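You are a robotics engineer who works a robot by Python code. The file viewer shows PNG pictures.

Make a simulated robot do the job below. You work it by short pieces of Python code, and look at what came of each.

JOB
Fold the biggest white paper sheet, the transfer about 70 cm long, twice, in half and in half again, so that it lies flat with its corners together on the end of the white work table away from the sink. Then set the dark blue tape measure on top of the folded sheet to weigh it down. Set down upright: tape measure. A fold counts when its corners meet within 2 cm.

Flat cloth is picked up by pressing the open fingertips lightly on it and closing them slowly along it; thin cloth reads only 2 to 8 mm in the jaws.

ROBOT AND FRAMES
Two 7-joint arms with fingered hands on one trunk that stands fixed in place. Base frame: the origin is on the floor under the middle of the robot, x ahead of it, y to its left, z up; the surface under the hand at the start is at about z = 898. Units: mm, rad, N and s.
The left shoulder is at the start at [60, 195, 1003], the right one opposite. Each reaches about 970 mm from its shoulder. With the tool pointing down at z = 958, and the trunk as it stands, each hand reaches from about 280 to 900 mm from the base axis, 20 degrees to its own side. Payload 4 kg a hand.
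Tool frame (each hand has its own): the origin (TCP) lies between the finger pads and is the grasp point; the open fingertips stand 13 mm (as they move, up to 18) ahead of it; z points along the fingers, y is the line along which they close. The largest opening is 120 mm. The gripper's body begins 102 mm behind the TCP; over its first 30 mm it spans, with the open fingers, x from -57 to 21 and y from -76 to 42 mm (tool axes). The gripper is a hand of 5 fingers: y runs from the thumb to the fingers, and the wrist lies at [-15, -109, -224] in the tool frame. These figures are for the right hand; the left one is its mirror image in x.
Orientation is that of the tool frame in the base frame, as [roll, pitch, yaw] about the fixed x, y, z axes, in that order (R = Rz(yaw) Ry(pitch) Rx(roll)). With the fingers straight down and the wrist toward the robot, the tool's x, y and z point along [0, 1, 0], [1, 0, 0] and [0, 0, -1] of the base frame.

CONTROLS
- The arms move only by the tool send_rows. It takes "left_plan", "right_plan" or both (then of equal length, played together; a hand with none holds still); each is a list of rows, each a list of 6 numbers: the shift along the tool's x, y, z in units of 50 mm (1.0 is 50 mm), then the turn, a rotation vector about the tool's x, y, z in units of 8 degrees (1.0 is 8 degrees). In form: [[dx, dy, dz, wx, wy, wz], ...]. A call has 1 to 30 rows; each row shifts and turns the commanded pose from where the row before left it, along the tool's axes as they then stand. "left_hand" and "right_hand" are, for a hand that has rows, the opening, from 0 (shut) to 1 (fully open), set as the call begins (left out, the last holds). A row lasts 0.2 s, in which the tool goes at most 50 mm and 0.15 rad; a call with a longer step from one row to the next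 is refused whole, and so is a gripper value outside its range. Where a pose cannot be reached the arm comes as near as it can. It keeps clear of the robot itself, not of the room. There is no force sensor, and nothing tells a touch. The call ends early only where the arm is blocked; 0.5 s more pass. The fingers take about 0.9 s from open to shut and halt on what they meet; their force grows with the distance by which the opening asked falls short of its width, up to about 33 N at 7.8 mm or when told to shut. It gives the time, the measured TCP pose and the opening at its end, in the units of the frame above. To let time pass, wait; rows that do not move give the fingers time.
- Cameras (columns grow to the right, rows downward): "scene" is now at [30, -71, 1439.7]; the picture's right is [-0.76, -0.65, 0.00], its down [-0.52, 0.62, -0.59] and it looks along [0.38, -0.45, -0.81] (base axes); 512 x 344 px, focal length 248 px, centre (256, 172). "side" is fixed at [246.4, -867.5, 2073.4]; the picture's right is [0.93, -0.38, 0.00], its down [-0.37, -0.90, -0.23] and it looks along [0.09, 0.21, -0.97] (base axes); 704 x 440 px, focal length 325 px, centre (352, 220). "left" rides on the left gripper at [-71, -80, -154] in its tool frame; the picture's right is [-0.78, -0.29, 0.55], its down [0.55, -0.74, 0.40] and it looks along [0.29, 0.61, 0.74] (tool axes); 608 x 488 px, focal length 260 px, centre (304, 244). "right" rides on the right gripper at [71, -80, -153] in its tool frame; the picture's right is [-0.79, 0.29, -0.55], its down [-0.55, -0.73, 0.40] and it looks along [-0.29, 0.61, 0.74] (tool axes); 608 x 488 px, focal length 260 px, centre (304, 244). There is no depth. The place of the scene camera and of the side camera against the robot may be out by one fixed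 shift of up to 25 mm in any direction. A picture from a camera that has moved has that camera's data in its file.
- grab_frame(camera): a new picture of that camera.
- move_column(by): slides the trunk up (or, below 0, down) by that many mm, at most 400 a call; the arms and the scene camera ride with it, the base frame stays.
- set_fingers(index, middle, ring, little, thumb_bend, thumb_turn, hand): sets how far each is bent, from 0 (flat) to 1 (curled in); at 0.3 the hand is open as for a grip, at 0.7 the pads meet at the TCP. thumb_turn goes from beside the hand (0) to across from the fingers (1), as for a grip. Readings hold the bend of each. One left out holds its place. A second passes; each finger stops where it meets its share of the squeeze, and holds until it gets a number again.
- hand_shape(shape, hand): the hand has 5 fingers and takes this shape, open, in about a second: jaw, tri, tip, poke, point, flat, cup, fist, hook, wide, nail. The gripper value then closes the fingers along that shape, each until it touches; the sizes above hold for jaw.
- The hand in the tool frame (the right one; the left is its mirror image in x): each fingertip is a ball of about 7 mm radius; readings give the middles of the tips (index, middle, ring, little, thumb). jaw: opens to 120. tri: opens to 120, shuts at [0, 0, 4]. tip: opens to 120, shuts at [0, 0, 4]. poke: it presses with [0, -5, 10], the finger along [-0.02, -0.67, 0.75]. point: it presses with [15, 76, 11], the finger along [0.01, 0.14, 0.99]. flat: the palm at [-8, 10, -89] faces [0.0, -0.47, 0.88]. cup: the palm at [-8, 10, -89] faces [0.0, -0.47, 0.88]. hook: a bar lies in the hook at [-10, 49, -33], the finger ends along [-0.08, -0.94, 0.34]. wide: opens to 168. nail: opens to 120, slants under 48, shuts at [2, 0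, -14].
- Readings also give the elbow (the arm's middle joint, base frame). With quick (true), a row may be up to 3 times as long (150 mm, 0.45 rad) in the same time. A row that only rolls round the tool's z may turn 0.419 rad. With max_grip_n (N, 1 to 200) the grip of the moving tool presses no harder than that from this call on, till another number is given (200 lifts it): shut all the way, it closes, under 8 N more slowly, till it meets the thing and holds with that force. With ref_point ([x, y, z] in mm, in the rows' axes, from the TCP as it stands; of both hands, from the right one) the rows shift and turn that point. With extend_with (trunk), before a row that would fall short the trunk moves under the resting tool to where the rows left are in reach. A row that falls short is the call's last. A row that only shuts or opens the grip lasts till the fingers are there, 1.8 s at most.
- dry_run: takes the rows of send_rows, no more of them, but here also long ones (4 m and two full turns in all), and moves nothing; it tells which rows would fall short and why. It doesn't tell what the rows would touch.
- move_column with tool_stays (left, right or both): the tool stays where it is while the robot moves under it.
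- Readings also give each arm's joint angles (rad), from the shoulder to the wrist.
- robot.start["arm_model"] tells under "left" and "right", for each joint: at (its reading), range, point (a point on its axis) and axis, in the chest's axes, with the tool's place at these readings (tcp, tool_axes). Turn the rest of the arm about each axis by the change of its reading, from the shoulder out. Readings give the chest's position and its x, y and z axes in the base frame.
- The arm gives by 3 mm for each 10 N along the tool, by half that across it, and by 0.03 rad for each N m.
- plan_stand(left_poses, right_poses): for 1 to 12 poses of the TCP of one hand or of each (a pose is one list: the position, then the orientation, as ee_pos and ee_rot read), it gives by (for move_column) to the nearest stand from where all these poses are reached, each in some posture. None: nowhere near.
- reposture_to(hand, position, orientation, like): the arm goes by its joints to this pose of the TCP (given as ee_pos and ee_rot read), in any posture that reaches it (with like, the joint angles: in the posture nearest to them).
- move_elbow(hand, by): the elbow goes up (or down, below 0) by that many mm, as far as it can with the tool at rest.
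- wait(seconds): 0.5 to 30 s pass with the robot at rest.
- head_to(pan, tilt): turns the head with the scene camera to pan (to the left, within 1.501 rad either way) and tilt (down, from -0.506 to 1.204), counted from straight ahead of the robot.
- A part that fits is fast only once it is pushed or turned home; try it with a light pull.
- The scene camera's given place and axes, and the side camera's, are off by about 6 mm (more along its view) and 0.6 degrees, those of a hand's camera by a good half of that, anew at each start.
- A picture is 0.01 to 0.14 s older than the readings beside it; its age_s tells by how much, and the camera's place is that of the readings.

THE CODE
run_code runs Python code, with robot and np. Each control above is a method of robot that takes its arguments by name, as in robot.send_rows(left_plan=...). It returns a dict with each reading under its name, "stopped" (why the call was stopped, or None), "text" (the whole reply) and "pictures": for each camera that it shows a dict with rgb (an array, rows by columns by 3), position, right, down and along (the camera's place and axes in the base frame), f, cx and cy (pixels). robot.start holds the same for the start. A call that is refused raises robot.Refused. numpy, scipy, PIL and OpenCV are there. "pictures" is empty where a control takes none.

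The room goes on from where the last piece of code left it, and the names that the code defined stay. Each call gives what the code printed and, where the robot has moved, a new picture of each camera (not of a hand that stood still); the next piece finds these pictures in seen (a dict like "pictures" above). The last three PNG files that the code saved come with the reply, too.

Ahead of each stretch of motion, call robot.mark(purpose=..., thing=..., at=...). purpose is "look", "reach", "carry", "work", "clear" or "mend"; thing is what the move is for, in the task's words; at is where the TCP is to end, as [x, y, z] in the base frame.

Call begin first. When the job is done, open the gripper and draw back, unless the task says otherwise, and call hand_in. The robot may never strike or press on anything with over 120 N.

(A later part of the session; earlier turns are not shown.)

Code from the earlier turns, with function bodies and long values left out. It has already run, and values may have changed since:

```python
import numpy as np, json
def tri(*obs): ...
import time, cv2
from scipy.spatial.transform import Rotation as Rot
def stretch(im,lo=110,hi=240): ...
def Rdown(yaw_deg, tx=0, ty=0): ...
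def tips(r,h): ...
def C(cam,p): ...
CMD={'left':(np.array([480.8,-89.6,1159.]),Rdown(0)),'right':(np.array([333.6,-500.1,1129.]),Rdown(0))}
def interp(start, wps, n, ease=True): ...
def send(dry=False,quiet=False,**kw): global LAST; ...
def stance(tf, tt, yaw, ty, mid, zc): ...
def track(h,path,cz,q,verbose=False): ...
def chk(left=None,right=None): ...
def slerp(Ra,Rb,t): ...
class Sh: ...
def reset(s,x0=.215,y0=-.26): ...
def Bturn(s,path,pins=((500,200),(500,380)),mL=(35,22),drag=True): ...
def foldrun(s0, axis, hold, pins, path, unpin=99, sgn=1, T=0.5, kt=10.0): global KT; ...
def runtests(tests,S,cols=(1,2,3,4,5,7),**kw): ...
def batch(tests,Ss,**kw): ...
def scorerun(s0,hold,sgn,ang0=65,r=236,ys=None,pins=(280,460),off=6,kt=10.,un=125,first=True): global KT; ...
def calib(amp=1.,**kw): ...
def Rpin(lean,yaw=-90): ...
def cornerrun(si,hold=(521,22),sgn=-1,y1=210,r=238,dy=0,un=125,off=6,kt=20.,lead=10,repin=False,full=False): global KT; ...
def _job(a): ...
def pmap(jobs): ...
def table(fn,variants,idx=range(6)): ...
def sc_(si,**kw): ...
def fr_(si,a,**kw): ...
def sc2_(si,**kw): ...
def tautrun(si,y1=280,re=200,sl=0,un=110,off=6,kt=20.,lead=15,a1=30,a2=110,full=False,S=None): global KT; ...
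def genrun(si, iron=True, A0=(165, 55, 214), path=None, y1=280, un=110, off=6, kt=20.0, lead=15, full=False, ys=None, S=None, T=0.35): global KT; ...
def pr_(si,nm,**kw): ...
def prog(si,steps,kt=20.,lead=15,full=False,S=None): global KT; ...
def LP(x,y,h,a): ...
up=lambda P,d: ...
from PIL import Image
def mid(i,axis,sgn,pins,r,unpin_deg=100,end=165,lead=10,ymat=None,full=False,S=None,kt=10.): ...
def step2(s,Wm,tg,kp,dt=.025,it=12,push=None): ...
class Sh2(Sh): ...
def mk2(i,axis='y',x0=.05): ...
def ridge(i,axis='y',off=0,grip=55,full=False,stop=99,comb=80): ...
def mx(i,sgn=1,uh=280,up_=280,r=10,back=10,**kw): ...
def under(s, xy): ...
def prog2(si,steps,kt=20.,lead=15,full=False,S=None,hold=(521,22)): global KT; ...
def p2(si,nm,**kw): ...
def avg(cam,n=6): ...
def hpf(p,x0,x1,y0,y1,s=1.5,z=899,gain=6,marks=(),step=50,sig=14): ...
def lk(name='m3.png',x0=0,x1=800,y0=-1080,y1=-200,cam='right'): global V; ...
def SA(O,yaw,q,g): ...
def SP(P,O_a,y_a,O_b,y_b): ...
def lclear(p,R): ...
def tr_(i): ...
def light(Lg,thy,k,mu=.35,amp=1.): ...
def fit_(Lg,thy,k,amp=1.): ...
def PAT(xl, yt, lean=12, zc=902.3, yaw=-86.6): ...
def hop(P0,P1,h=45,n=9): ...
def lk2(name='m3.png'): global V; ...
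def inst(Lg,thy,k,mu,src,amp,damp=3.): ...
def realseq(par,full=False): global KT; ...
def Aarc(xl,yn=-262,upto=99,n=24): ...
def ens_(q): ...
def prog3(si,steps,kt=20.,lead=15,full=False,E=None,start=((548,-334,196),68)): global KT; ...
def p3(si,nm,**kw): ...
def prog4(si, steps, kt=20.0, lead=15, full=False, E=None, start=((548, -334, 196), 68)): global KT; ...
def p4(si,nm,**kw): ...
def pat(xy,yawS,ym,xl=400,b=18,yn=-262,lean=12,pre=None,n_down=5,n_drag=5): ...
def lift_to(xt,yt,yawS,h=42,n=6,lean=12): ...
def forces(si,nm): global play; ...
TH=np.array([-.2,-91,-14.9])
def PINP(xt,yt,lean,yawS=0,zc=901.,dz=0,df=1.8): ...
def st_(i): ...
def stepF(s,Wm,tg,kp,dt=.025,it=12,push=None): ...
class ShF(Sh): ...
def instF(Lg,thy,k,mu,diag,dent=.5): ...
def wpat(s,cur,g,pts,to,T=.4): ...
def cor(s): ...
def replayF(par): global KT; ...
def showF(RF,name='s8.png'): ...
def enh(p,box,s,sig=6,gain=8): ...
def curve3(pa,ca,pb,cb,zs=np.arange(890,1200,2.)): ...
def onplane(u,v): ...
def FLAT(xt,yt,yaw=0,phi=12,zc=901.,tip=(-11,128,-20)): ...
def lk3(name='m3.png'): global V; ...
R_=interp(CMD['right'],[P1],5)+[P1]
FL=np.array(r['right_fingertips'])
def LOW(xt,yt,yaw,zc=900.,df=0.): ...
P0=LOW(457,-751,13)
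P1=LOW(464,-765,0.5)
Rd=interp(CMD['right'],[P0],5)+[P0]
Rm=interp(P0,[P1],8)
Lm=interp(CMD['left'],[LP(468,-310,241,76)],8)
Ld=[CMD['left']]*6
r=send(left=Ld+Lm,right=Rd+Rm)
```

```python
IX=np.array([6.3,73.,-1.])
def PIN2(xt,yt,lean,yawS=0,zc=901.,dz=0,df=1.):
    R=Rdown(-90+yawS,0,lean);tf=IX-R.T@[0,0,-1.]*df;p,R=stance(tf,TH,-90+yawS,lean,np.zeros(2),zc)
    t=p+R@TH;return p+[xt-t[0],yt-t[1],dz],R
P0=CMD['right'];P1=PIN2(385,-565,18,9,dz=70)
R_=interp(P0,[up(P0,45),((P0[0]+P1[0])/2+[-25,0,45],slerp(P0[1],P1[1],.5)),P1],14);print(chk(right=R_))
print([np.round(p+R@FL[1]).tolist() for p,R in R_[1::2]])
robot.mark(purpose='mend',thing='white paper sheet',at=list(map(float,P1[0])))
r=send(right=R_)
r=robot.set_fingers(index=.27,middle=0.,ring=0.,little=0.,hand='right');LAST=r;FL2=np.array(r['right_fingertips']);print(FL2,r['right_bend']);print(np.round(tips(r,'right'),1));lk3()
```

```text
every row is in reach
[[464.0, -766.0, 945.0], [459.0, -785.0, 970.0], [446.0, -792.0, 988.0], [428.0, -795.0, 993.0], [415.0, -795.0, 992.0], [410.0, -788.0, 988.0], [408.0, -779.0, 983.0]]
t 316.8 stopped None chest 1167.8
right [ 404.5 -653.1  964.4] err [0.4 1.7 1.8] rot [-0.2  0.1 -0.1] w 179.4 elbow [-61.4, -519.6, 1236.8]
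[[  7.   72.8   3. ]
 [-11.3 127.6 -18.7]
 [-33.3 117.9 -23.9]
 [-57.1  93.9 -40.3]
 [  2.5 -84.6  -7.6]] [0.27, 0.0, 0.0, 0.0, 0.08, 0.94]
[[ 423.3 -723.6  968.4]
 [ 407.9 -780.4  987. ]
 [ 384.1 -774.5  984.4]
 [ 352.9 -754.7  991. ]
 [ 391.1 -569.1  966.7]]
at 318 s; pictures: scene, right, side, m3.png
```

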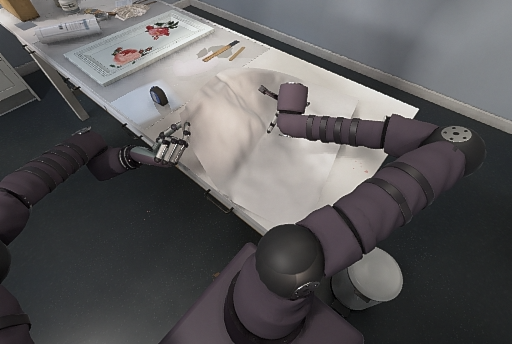

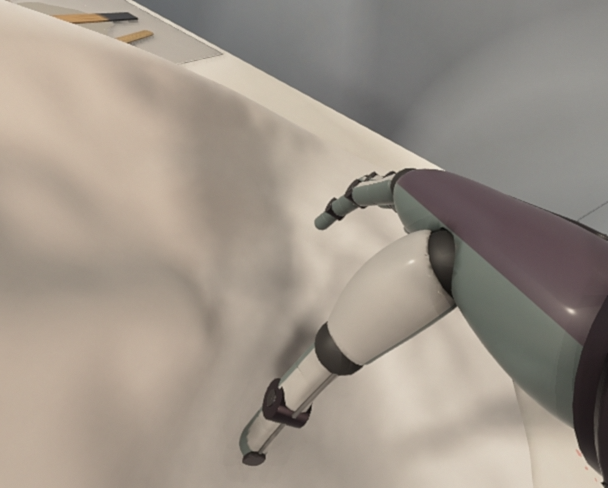

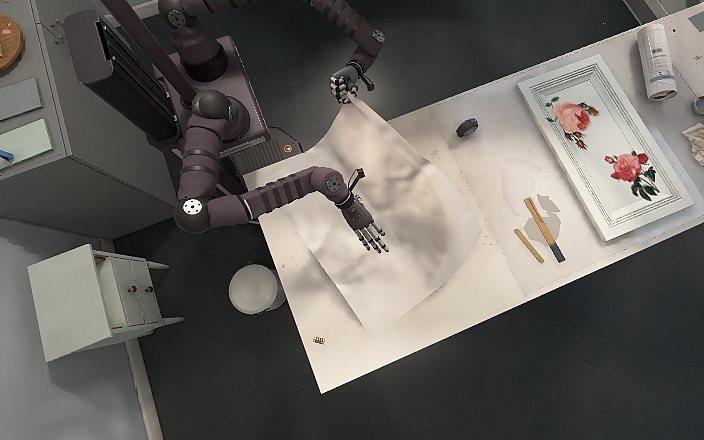

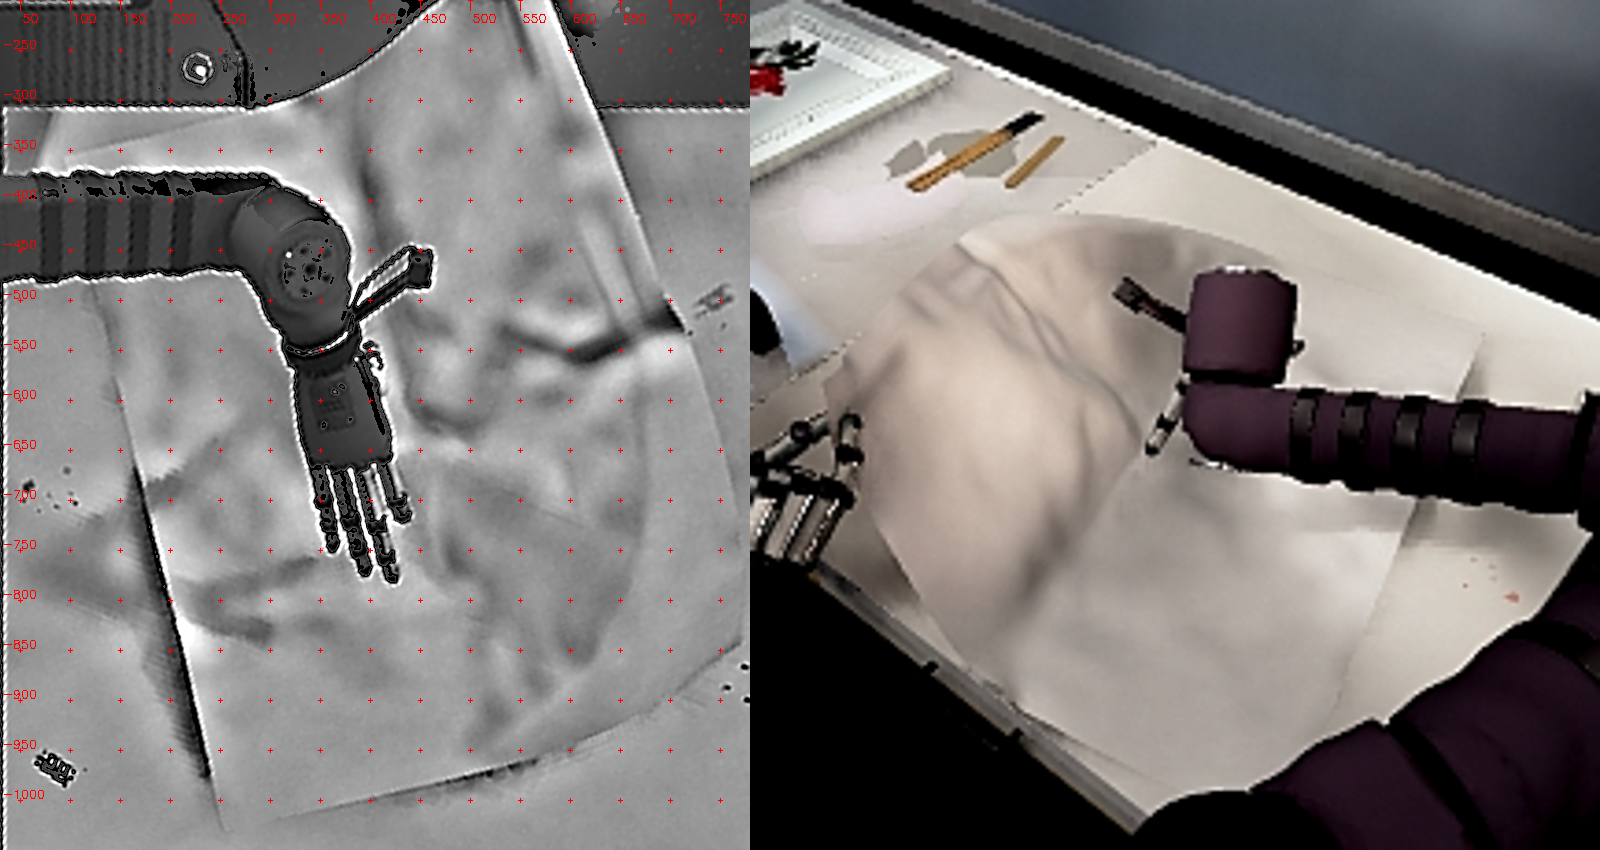

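```python
IX=FL2[0].copy();TH=FL2[4].copy()
P0=PIN2(421,-583,18,13);P1=PIN2(474,-575,26,-1.5);print((P0[0]+FL2@P0[1].T).round(1),(P1[0]+FL2@P1[1].T).round(1))
Rd=interp(CMD['right'],[up(P0,45),P0],7)+[P0];Rm=interp(P0,[P1],10);Lm=interp(CMD['left'],[LP(476,-307,238,74)],10);Ld=[CMD['left']]*8
print(chk(left=Ld+Lm,right=Rd+Rm))
robot.mark(purpose='work',thing='white paper sheet',at=list(map(float,P1[0])))
r=send(left=Ld+Lm,right=Rd+Rm);print(np.round(tips(r,'right'),1),np.round(tips(r,'left')[[0,4]],1));lk3()
```

```text
[[ 463.8 -734.9  900. ]
 [ 452.5 -792.9  917.6]
 [ 428.4 -788.7  915.3]
 [ 395.9 -771.1  922.4]
 [ 421.  -583.   901. ]] [[ 478.6 -732.8  900. ]
 [ 451.2 -786.3  913.8]
 [ 429.4 -776.3  908.4]
 [ 401.5 -751.4  911.7]
 [ 474.  -575.   901. ]]
every row is in reach
t 322.2 stopped None chest 1165.7
left [ 475.1 -305.1 1132.9] err [ 1.2 -2.  -0.8] rot [ 0.2  0.2 -0.1] w 0.1 elbow [402.6, 126.5, 1219.5]
right [ 473. -660.  900.] err [ 0.1 -0.1  3.4] rot [-0.3  0.1 -0.6] w 144.8 elbow [9.7, -544.7, 1186.6]
[[ 479.2 -732.8  904.1]
 [ 452.2 -786.5  918.3]
 [ 430.4 -776.6  912.8]
 [ 403.6 -752.2  916.3]
 [ 473.  -573.4  905.1]] [[ 475.1 -309.8 1135.6]
 [ 481.3 -307.5 1139.2]]
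at 323 s; pictures: scene, right, left, side, m3.png
```

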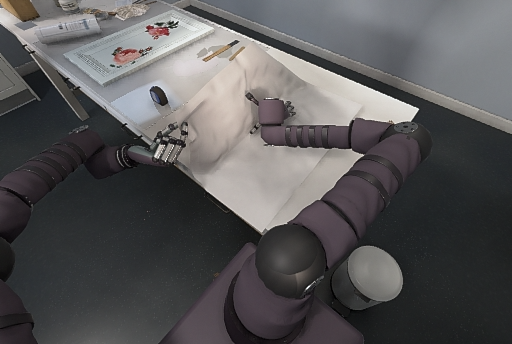

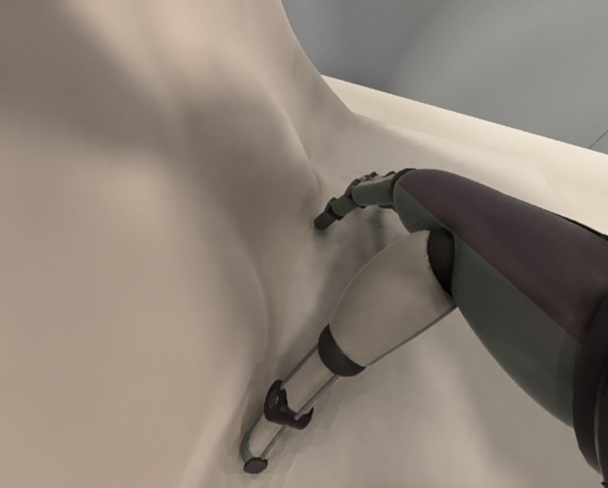

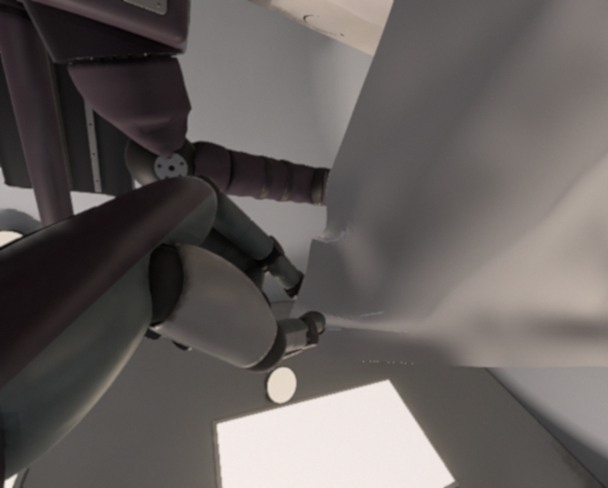

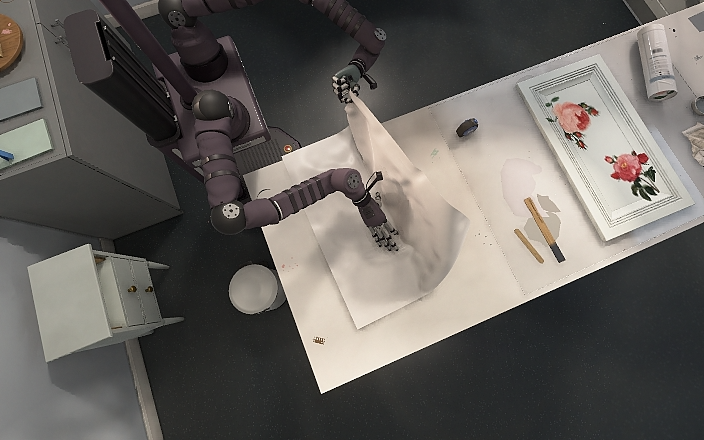

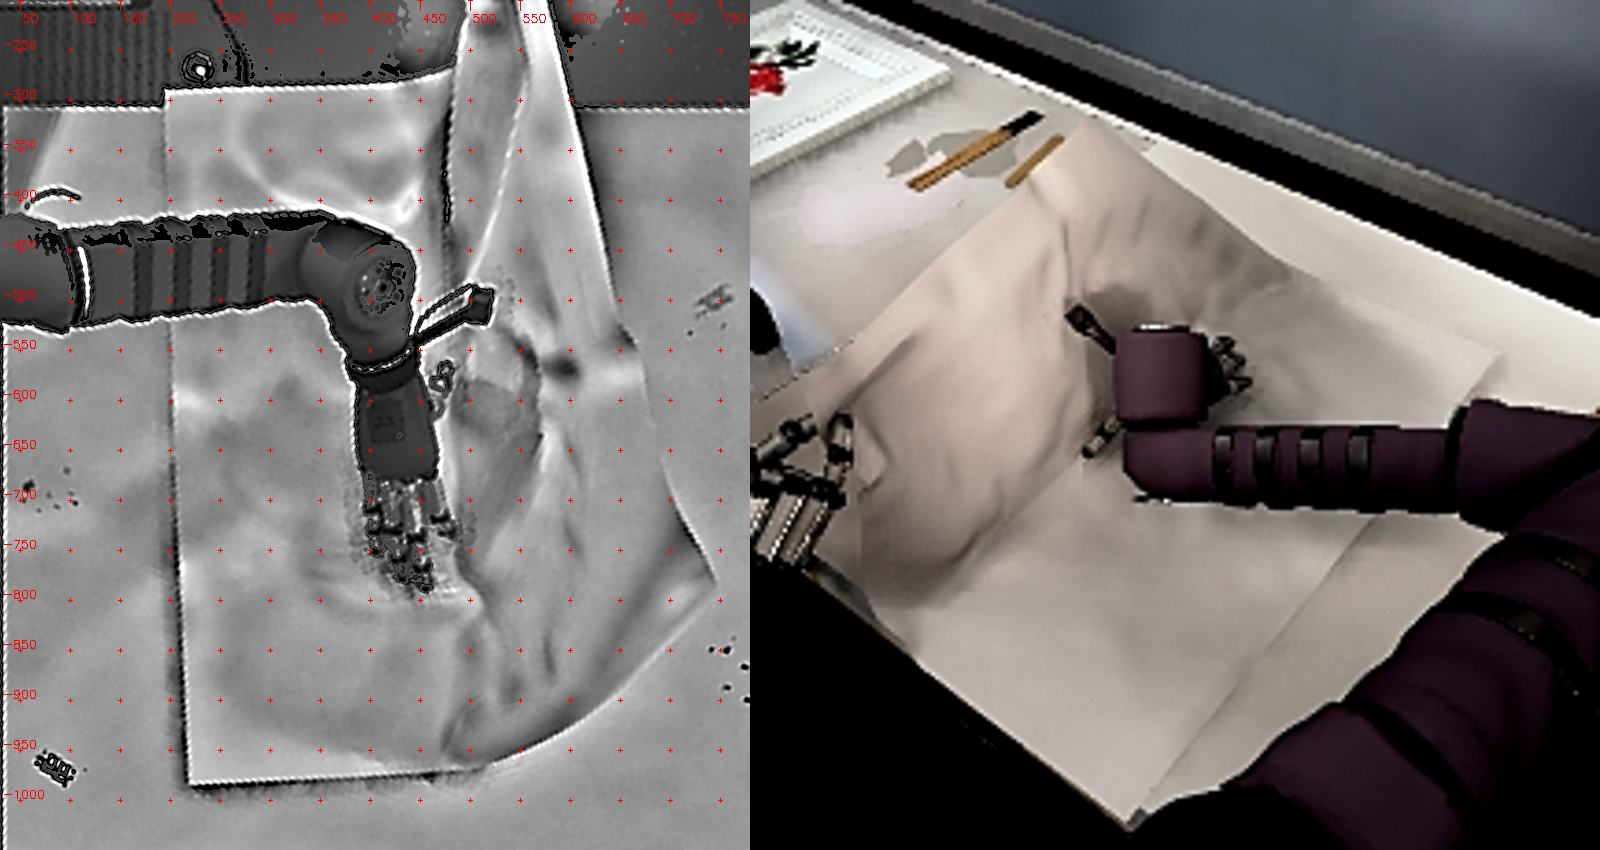

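```python
NN=np.array([474.,-279.])
def AR(th,rad=239,inw=0,lead=13,yaw=1.5): return SA(NN,yaw,(rad*np.cos(np.radians(th)),inw,rad*np.sin(np.radians(th))),min(th+lead,168))
Rm=interp(CMD['right'],[PIN2(475,-575,33,-2.5)],6)+[PIN2(475,-575,33,-2.5)]*4;Lm=interp(CMD['left'],[AR(103,240),AR(114,240),AR(125,240)],10)
print((Rm[-1][0]+FL2@Rm[-1][1].T).round(1),chk(left=Lm,right=Rm))
robot.mark(purpose='work',thing='white paper sheet',at=list(map(float,Lm[-1][0])))
r=send(left=Lm,right=Rm);print(np.round(tips(r,'right'),1),np.round(tips(r,'left')[[0,4]],1));lk3()
```

```text
[[ 477.7 -732.8  900. ]
 [ 448.1 -786.   910.1]
 [ 427.3 -775.7  902.2]
 [ 399.5 -750.4  902.1]
 [ 475.  -575.   901. ]] every row is in reach
t 325.5 stopped None chest 1165.7
left [ 336.8 -300.8 1092.5] err [-0.1 -2.1  0.9] rot [ 0.2 -0.3 -0.1] w 0.1 elbow [381.5, 151.7, 1313.8]
right [ 473.6 -656.4  902.2] err [0.3 3.4 6. ] rot [-0.9  1.  -1.1] w 142.6 elbow [-14.0, -540.6, 1160.1]
[[ 479.9 -727.5  907.7]
 [ 449.2 -782.5  918.7]
 [ 428.4 -772.5  910.2]
 [ 401.7 -747.8  909.7]
 [ 473.8 -569.8  906.3]] [[ 334.9 -305.9 1093.6]
 [ 339.6 -304.5 1101.4]]
at 326 s; pictures: scene, right, left, side, m3.png
```

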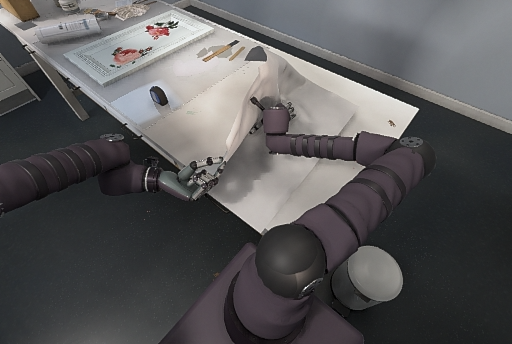

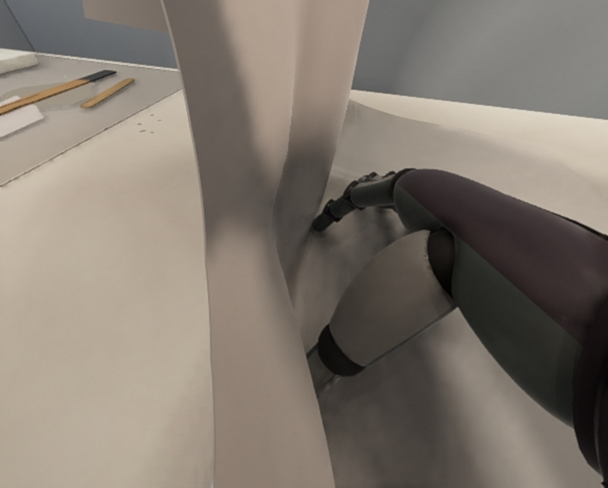

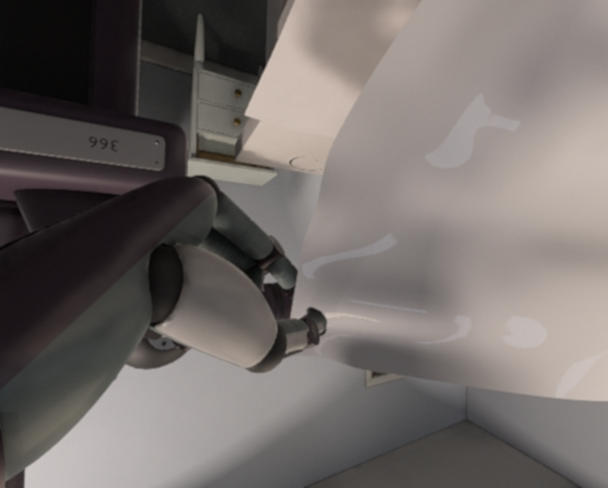

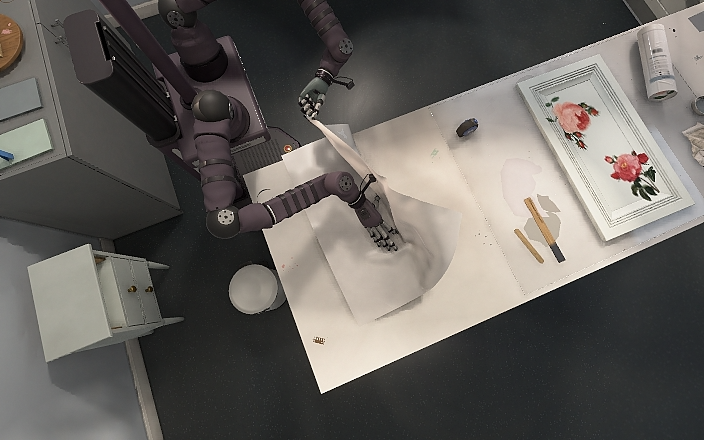

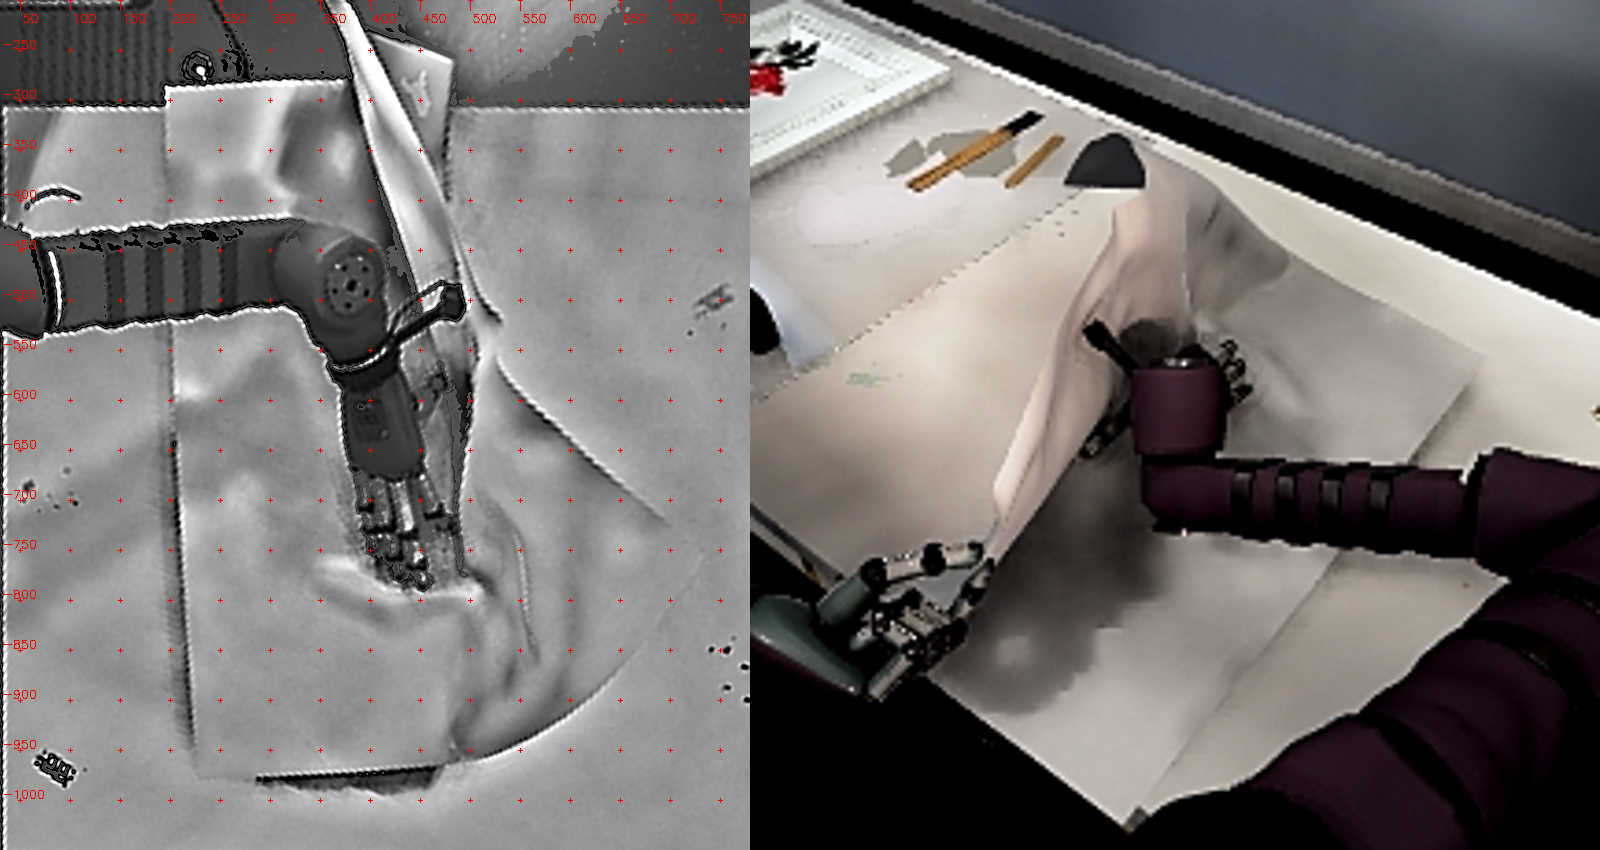

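```python
P0=CMD['right'];Rw=Rdown(-90,0,25)
Rm=interp(P0,[(P0[0]+[-25,0,28],P0[1]),(np.array([340,-680,1010.]),P0[1]),(np.array([215,-700,1110.]),Rw),(np.array([190,-690,1230.]),Rw)],14)
Lm=[CMD['left']]*2+interp(CMD['left'],[AR(135,239),AR(146,238)],12)
print(Lm[-1][0],min(lclear(*p) for p in Lm),chk(left=Lm,right=Rm))
robot.mark(purpose='work',thing='white paper sheet',at=list(map(float,Lm[-1][0])))
r=send(left=Lm,right=Rm);print(np.round(tips(r,'left')[[0,4]],1));lk3()
```

```text
[ 278.7 -300.3 1028.3] 113 every row is in reach
t 329.7 stopped None chest 1167.0
left [ 276.9 -301.3 1029.6] err [-1.8 -1.   1.3] rot [ 0.1  0.2 -0.3] w 0.1 elbow [366.9, 137.2, 1343.1]
right [ 188.9 -687.5 1234.6] err [-1.1  2.5  4.6] rot [-0.   0.1 -0.1] w 143.7 elbow [-186.8, -325.2, 1381.6]
[[ 275.3 -306.1 1031.7]
 [ 277.  -303.2 1039.3]]
at 331 s; pictures: scene, right, left, side, m3.png
```

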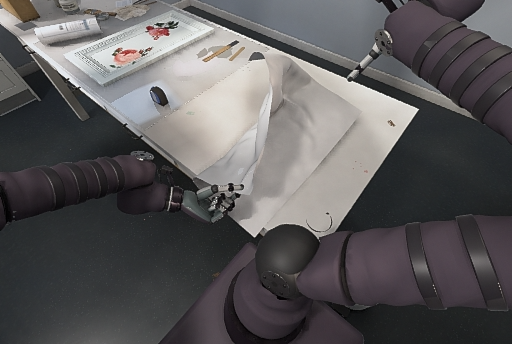

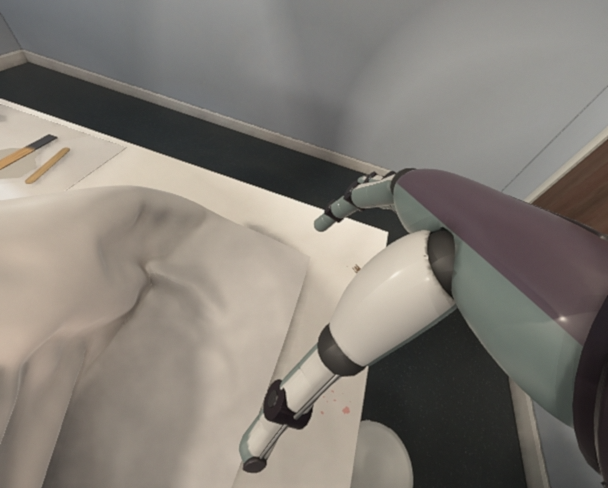

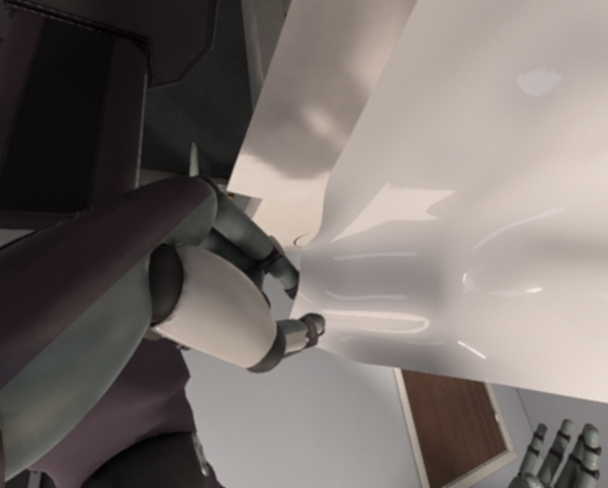

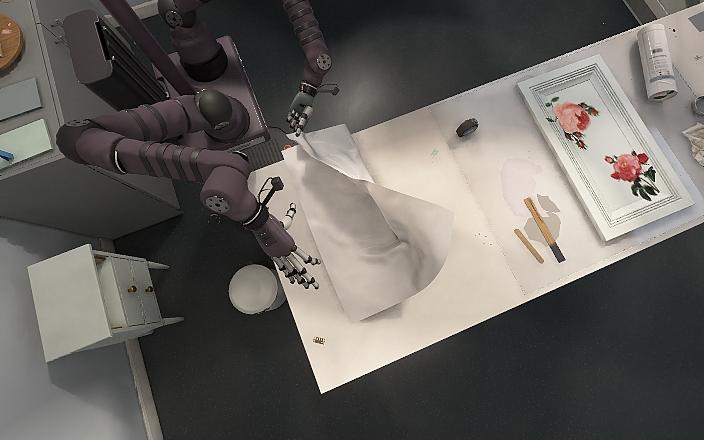

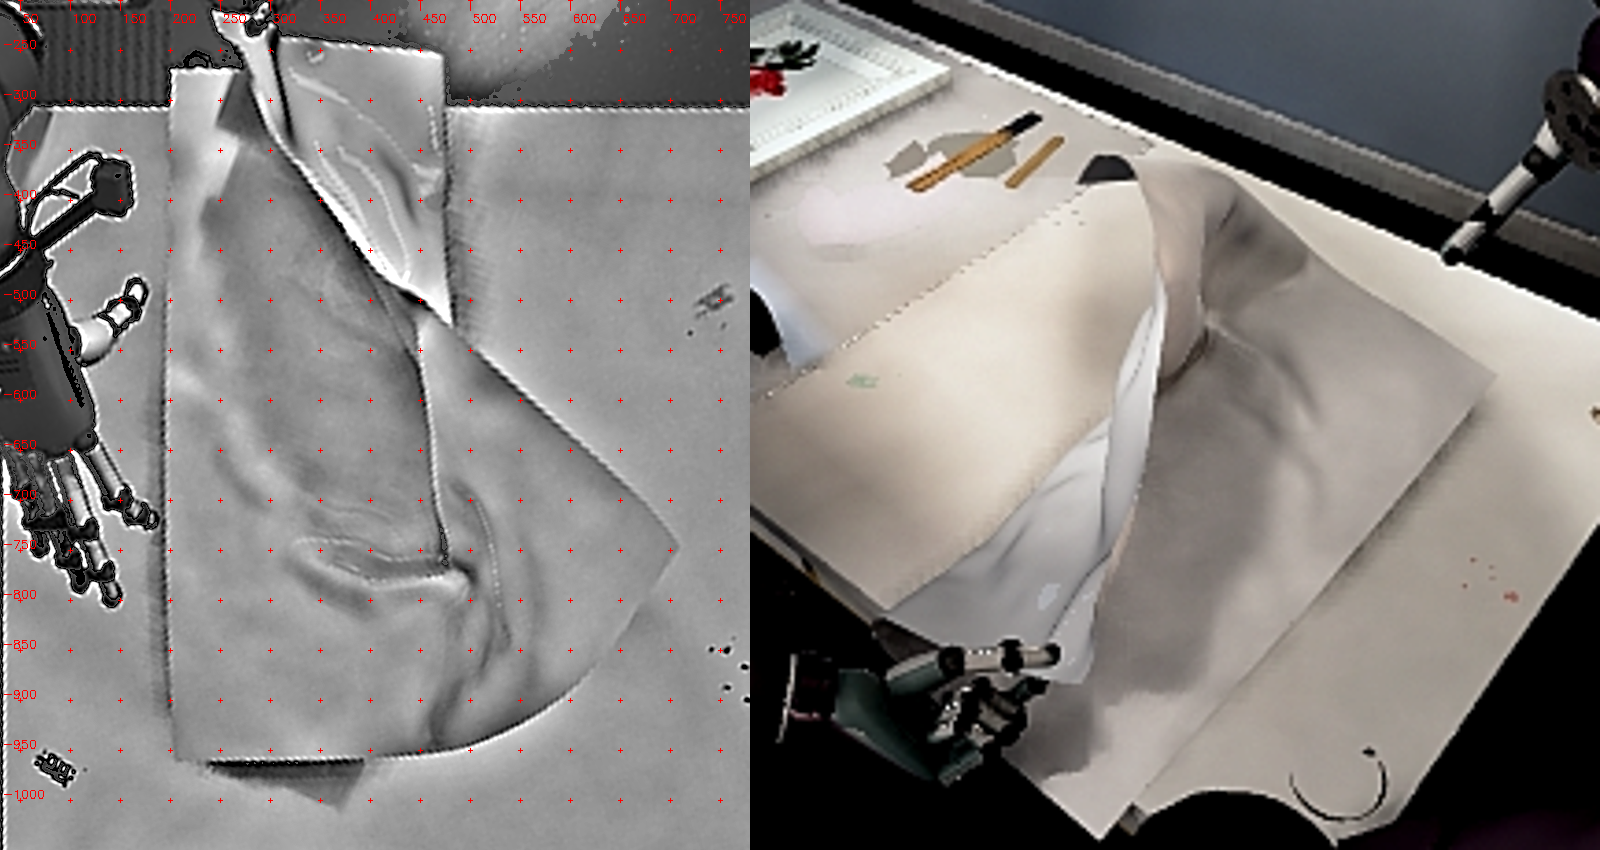

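```python
S_=avg('side',8);N_=avg('scene',8);R1=avg('right',4);ps,pn,pr=C('side',S_),C('scene',N_),C('right',R1)
a=enh(ps,(275,105,475,335),4,4,6);b=np.array(Image.fromarray(stretch(N_['rgb'],60,230)).crop((200,30,330,210)).resize((664,920),Image.BICUBIC))
for u in range(200,330,10): cv2.putText(b,str(u),(int((u-200)*5.11),10),0,.35,(255,0,0),1)
for v in range(30,210,10): cv2.putText(b,str(v),(0,int((v-30)*5.11)+4),0,.35,(255,0,0),1)
Image.fromarray(np.hstack([a,b])).save('m10.png')
```

```text
at 331 s; pictures: m10.png
```

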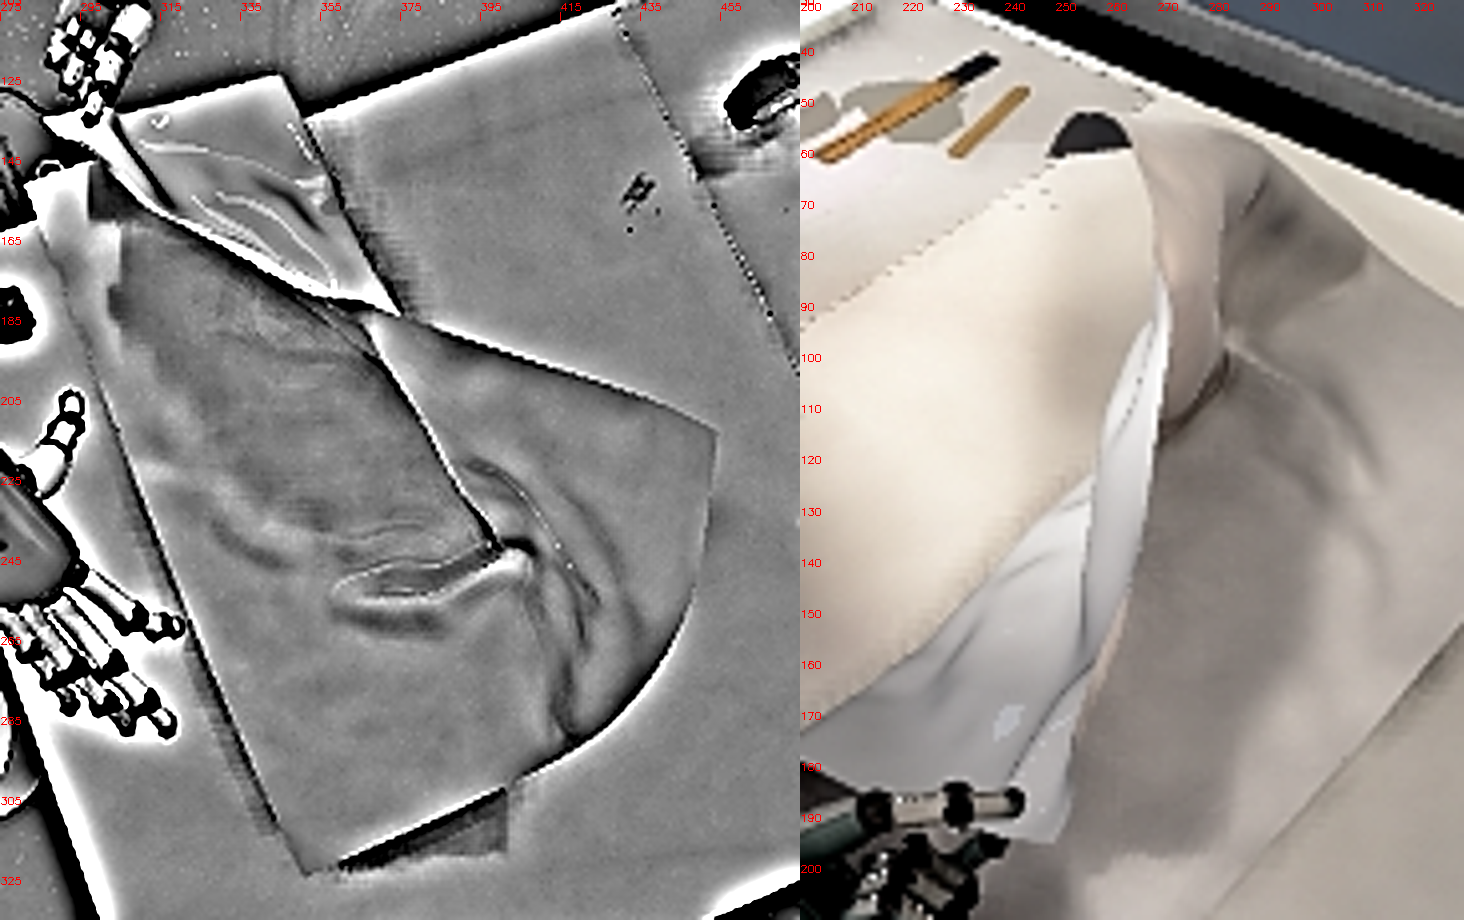

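```python
S2=lambda L:np.array(L,float)/4+[275,105];N2=lambda L:(np.array(L,float)-[800,0])/5.11+[200,30]
print('D',tri((ps,*S2([(718,432)])[0]),(pn,*N2([(1049,157)])[0])))
ad_s=S2([(47,118),(100,172),(165,218),(240,255),(320,298),(400,316),(470,340),(550,370),(630,398),(680,415),(718,432)])
ad_n=N2([(1062,838),(1072,760),(1098,672),(1130,600),(1152,500),(1163,400),(1170,330),(1158,270),(1148,200),(1128,140),(1105,115),(1080,113),(1060,128),(1049,157)])
AD=curve3(ps,ad_s,pn,ad_n);print(AD.round(),np.linalg.norm(np.diff(AD[:,:3],axis=0),axis=1).sum())
fe_s=S2([(305,875),(420,822),(520,778),(580,742),(630,695),(675,635),(700,570),(712,500),(718,432)])
fe_n=N2([(1700,450),(1464,310),(1400,270),(1360,235),(1290,180),(1240,140),(1190,128),(1135,146),(1049,157)])
print(curve3(ps,fe_s,pn,fe_n).round())
print('knot',tri((ps,*S2([(505,552)])[0]),(pr,148,275)),'N',tri((ps,*S2([(280,75)])[0]),(pn,197,175)))
```

```text
D (array([ 648.2, -759.9, 1047.1]), [array([-0.1,  0.1]), array([-0.1, -0.1])])
[[ 243. -314. 1084.    0.]
 [ 269. -340. 1012.    0.]
 [ 301. -436. 1090.    0.]
 [ 340. -505. 1132.    0.]
 [ 382. -562. 1140.    0.]
 [ 428. -604. 1158.    0.]
 [ 467. -641. 1160.    0.]
 [ 515. -681. 1150.    0.]
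 [ 568. -719. 1126.    0.]
 [ 607. -742. 1100.    0.]
 [ 639. -762. 1072.    0.]] 720.1580226531439
[[ 206. -958.  908.    0.]
 [ 313. -955.  924.    0.]
 [ 404. -953.  938.    0.]
 [ 459. -944.  960.    0.]
 [ 506. -924.  992.    0.]
 [ 550. -893. 1030.    0.]
 [ 584. -855. 1052.    0.]
 [ 621. -808. 1042.    0.]
 [ 648. -760. 1048.    0.]]
knot (array([ 473.6, -771.8,  941.7]), [array([ 0.4, -0.8]), array([ 1.9, -0.3])]) N (array([ 457.3, -284.9,  953.1]), [array([-0.6,  0.9]), array([-1.2, -0.5])])
at 331 s; pictures: none, as the robot has not moved
```

```python
MT=np.array([-11.3,125,-16.9])
def BAR(x,y,z,yaw=-92,phi=20,roll=0):
    p,R=FLAT(0,0,yaw,phi,0,tip=MT)
    if roll:
        a=np.radians(yaw);R=Rot.from_rotvec(np.array([np.cos(a),np.sin(a),0])*np.radians(roll)).as_matrix()@R
    return np.array([x,y,z],float)-R@MT,R
E0=BAR(600,-610,1075,-92,16);E1=BAR(565,-815,1005,-92,22)
go=interp(CMD['right'],[BAR(380,-740,1275,-90,5),BAR(560,-640,1240,-90,10),E0],20)
enter=interp(E0,[BAR(585,-700,1025,-92,22),E1],7)
sweep=interp(E1,[BAR(535,-860,1100,-90,24),BAR(470,-900,1165,-88,24),BAR(380,-900,1140,-88,22),BAR(310,-880,1040,-88,18)],16)
print(chk(right=go));print(track('right',go+enter+sweep,1166,LAST['right_joint angles'],True))
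```

```text
every row is in reach
   [ 207.  -685.1 1233.7] e0.0 [0.03, -0.71, -0.68, 2.12, -1.2, 0.79, 1.36] elbow [-147.7 -308.8 1430.2] wrist [ 106.2 -574.9 1433. ]
   [ 278.8 -661.6 1243.8] e0.0 [0.32, -0.42, -0.37, 2.07, -1.08, 0.78, 1.42] elbow [ -51.2 -288.9 1489.7] wrist [ 210.  -544.8 1452.7]
   [ 371.  -625.7 1247.2] e0.0 [0.38, -0.18, -0.09, 1.94, -1.12, 1.03, 1.54] elbow [  34.1 -309.8 1500.8] wrist [ 346.2 -500.  1460.8]
   [ 480.1 -571.9 1237.3] e0.0 [0.27, 0.06, 0.02, 1.79, -1.18, 1.22, 1.73] elbow [ 116.3 -328.8 1489.8] wrist [ 465.2 -436.3 1445.7]
   [ 568.1 -521.6 1204.5] e0.0 [0.08, 0.29, -0.07, 1.66, -1.22, 1.29, 1.87] elbow [ 195.5 -319.2 1469.5] wrist [ 553.3 -376.5 1406.3]
   [ 601.7 -502.7 1135.2] e0.0 [-0.08, 0.45, -0.27, 1.68, -1.23, 1.21, 2.04] elbow [ 246.8 -293.4 1451. ] wrist [ 589.7 -346.3 1328.7]
   [ 614.8 -495.3 1046.9] e0.0 [-0.2, 0.65, -0.49, 1.72, -1.22, 1.05, 2.22] elbow [ 297.9 -256.7 1421.8] wrist [ 605.2 -330.7 1233.5]
   [ 608.4 -540.2  987.4] e0.0 [-0.24, 0.84, -0.73, 1.72, -1.21, 0.83, 2.32] elbow [ 338.1 -228.3 1383.5] wrist [ 599.7 -364.4 1163.6]
   [ 590.2 -648.9  948.2] e0.0 [-0.13, 1.04, -0.96, 1.61, -1.17, 0.56, 2.33] elbow [ 376.1 -239.  1320.4] wrist [ 581.9 -464.  1114.8]
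   [ 577.6 -712.9  957.1] e0.0 [-0.05, 1.11, -1.07, 1.49, -1.02, 0.43, 2.17] elbow [ 384.4 -259.3 1293.8] wrist [ 568.3 -527.3 1122.8]
   [ 555.6 -743.4 1016.9] e0.0 [-0.09, 1.06, -1.2, 1.52, -0.9, 0.35, 2.0] elbow [ 376.  -256.8 1314.3] wrist [ 542.1 -554.3 1178.4]
   [ 503.  -785.8 1088.3] e0.0 [-0.1, 0.94, -1.32, 1.57, -0.81, 0.23, 1.77] elbow [ 352.5 -269.9 1351.9] wrist [ 483.7 -596.  1248.4]
   [ 412.  -791.1 1086.7] e0.0 [-0.15, 0.96, -1.49, 1.78, -0.59, -0.01, 1.55] elbow [ 352.6 -257.7 1356.2] wrist [ 390.7 -605.6 1251.4]
   [ 346.9 -781.9 1042.2] e0.0 [-0.11, 0.96, -1.47, 1.91, -0.3, -0.15, 1.26] elbow [ 352.9 -268.2 1352. ] wrist [ 325.8 -604.  1215.2]
   [ 317.3 -766.   985.3] e0.0 [-0.04, 0.97, -1.37, 1.95, -0.02, -0.22, 0.99] elbow [ 355.8 -283.7 1340.2] wrist [ 296.5 -594.3 1164.4]
(np.float64(0.0), np.float64(0.45), np.float64(0.12))
at 331 s; pictures: scene, side
```

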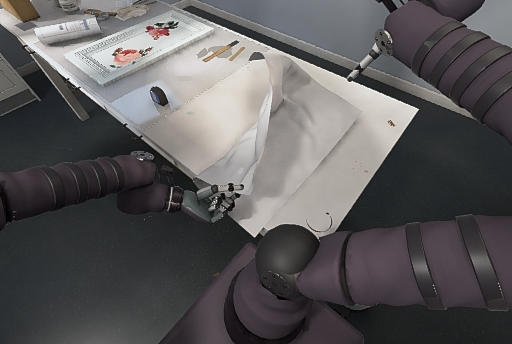

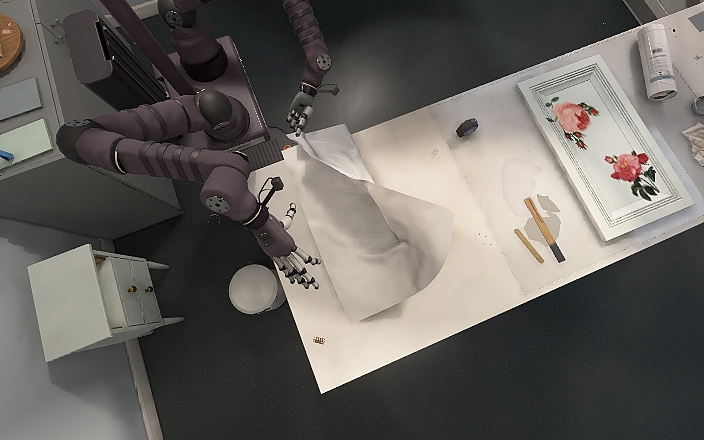

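```python
robot.mark(purpose='reach',thing='white paper sheet',at=list(map(float,E0[0])))
r=robot.hand_shape(shape='flat',hand='right')
r=send(right=go);print(np.round(tips(r,'right'),1));lk3()
```

```text
t 336.8 stopped None chest 1167.5
right [ 615.3 -492.4 1025.1] err [-0.   2.6  0.8] rot [-0.1 -0.1 -0.1] w 0.1 elbow [305.3, -246.5, 1416.4]
[[ 623.7 -598.  1082.5]
 [ 600.1 -609.4 1078.4]
 [ 578.5 -597.9 1080.8]
 [ 557.  -568.5 1084.3]
 [ 660.5 -552.4 1096.9]]
at 337 s; pictures: scene, right, side, m3.png
```

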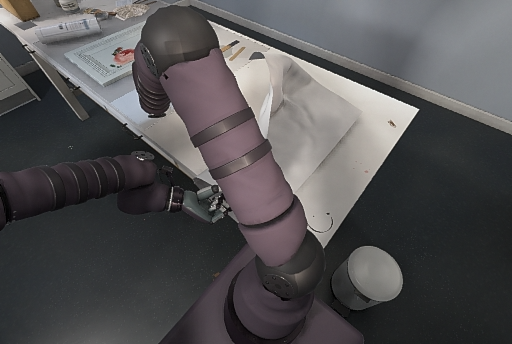

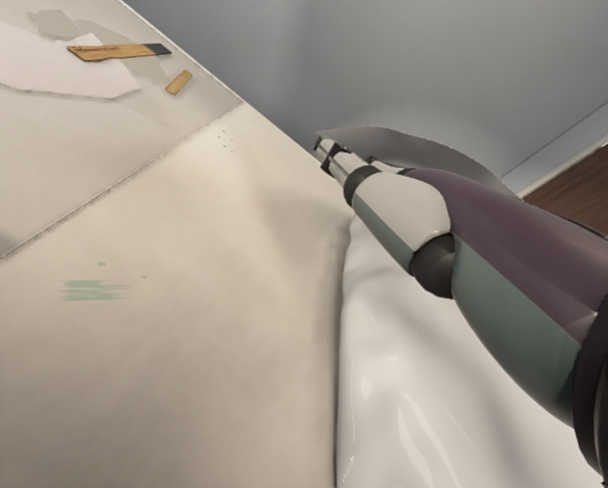

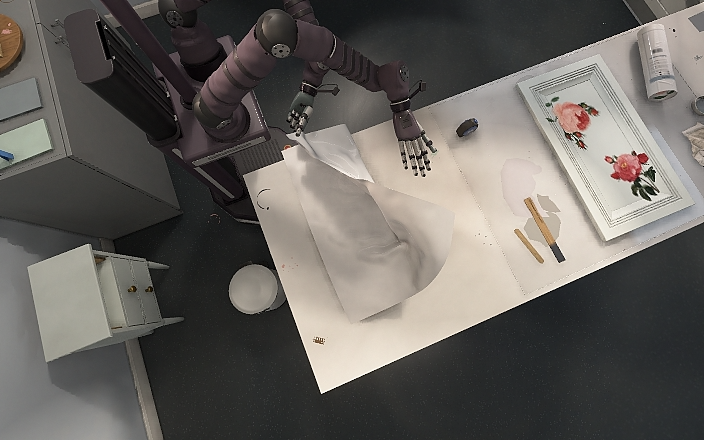

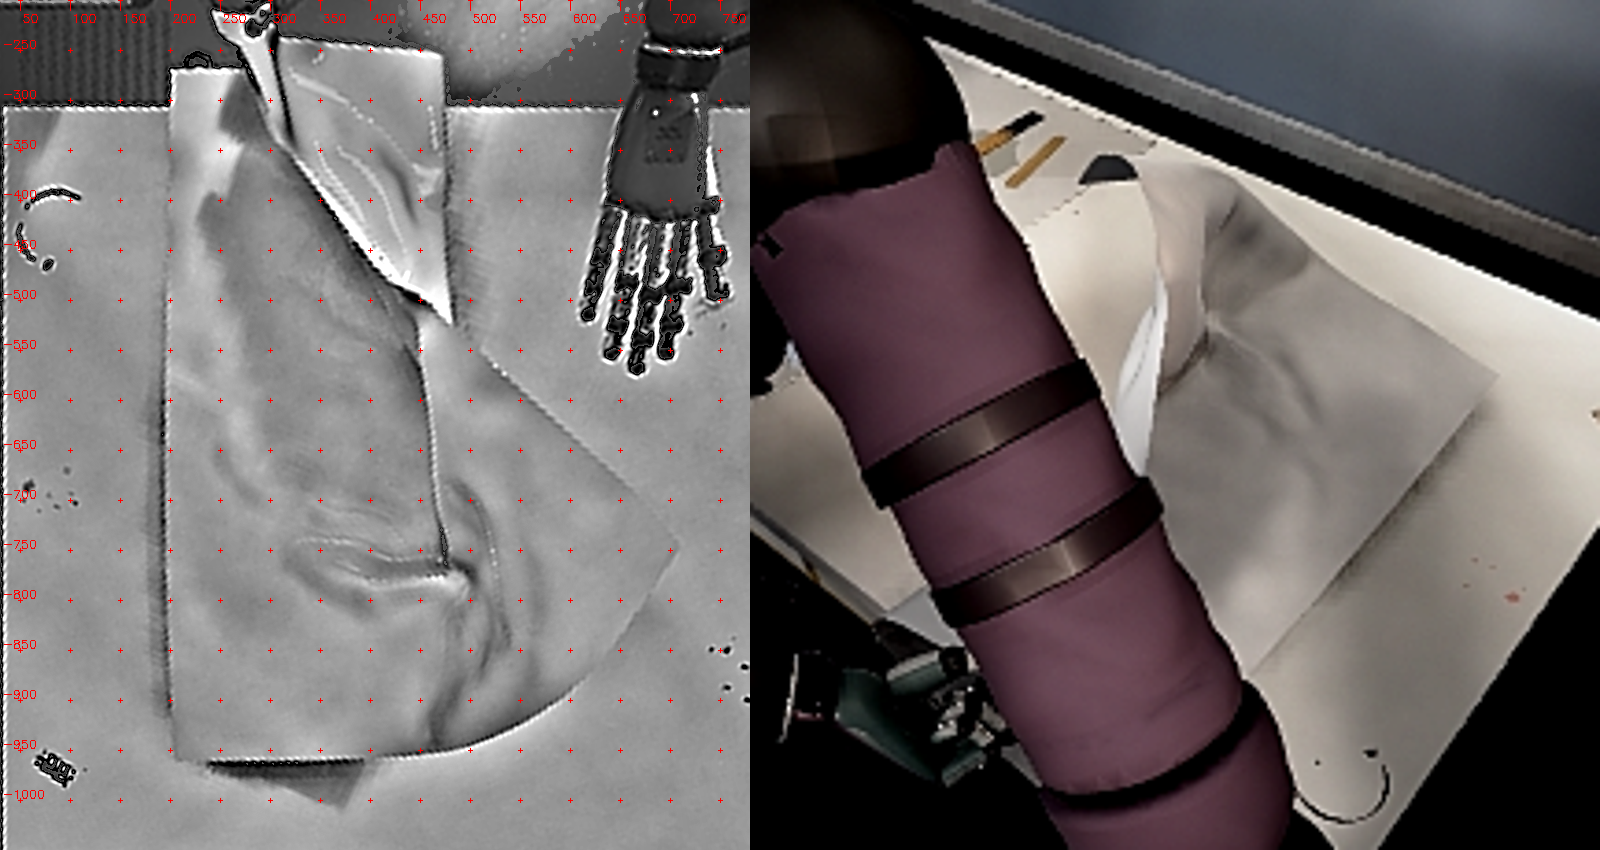

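```python
path=interp(E0,[BAR(588,-700,1025,-92,22),BAR(578,-820,1010,-92,22),BAR(555,-865,1075,-90,24),BAR(505,-895,1140,-89,24)],16)
print(chk(right=path))
robot.mark(purpose='work',thing='white paper sheet',at=list(map(float,path[-1][0])))
r=send(right=path);print(np.round(tips(r,'right'),1));lk3()
```

```text
every row is in reach
t 340.4 stopped None chest 1167.5
right [ 516.2 -785.4 1076.7] err [1.8 2.1 3. ] rot [-0.3  0.1 -0.1] w 0.1 elbow [279.8, -341.1, 1407.3]
[[ 530.  -881.  1148.6]
 [ 507.1 -894.2 1146.3]
 [ 484.9 -883.6 1147. ]
 [ 461.8 -855.3 1146.4]
 [ 564.2 -832.  1156.3]]
at 341 s; pictures: scene, right, side, m3.png
```

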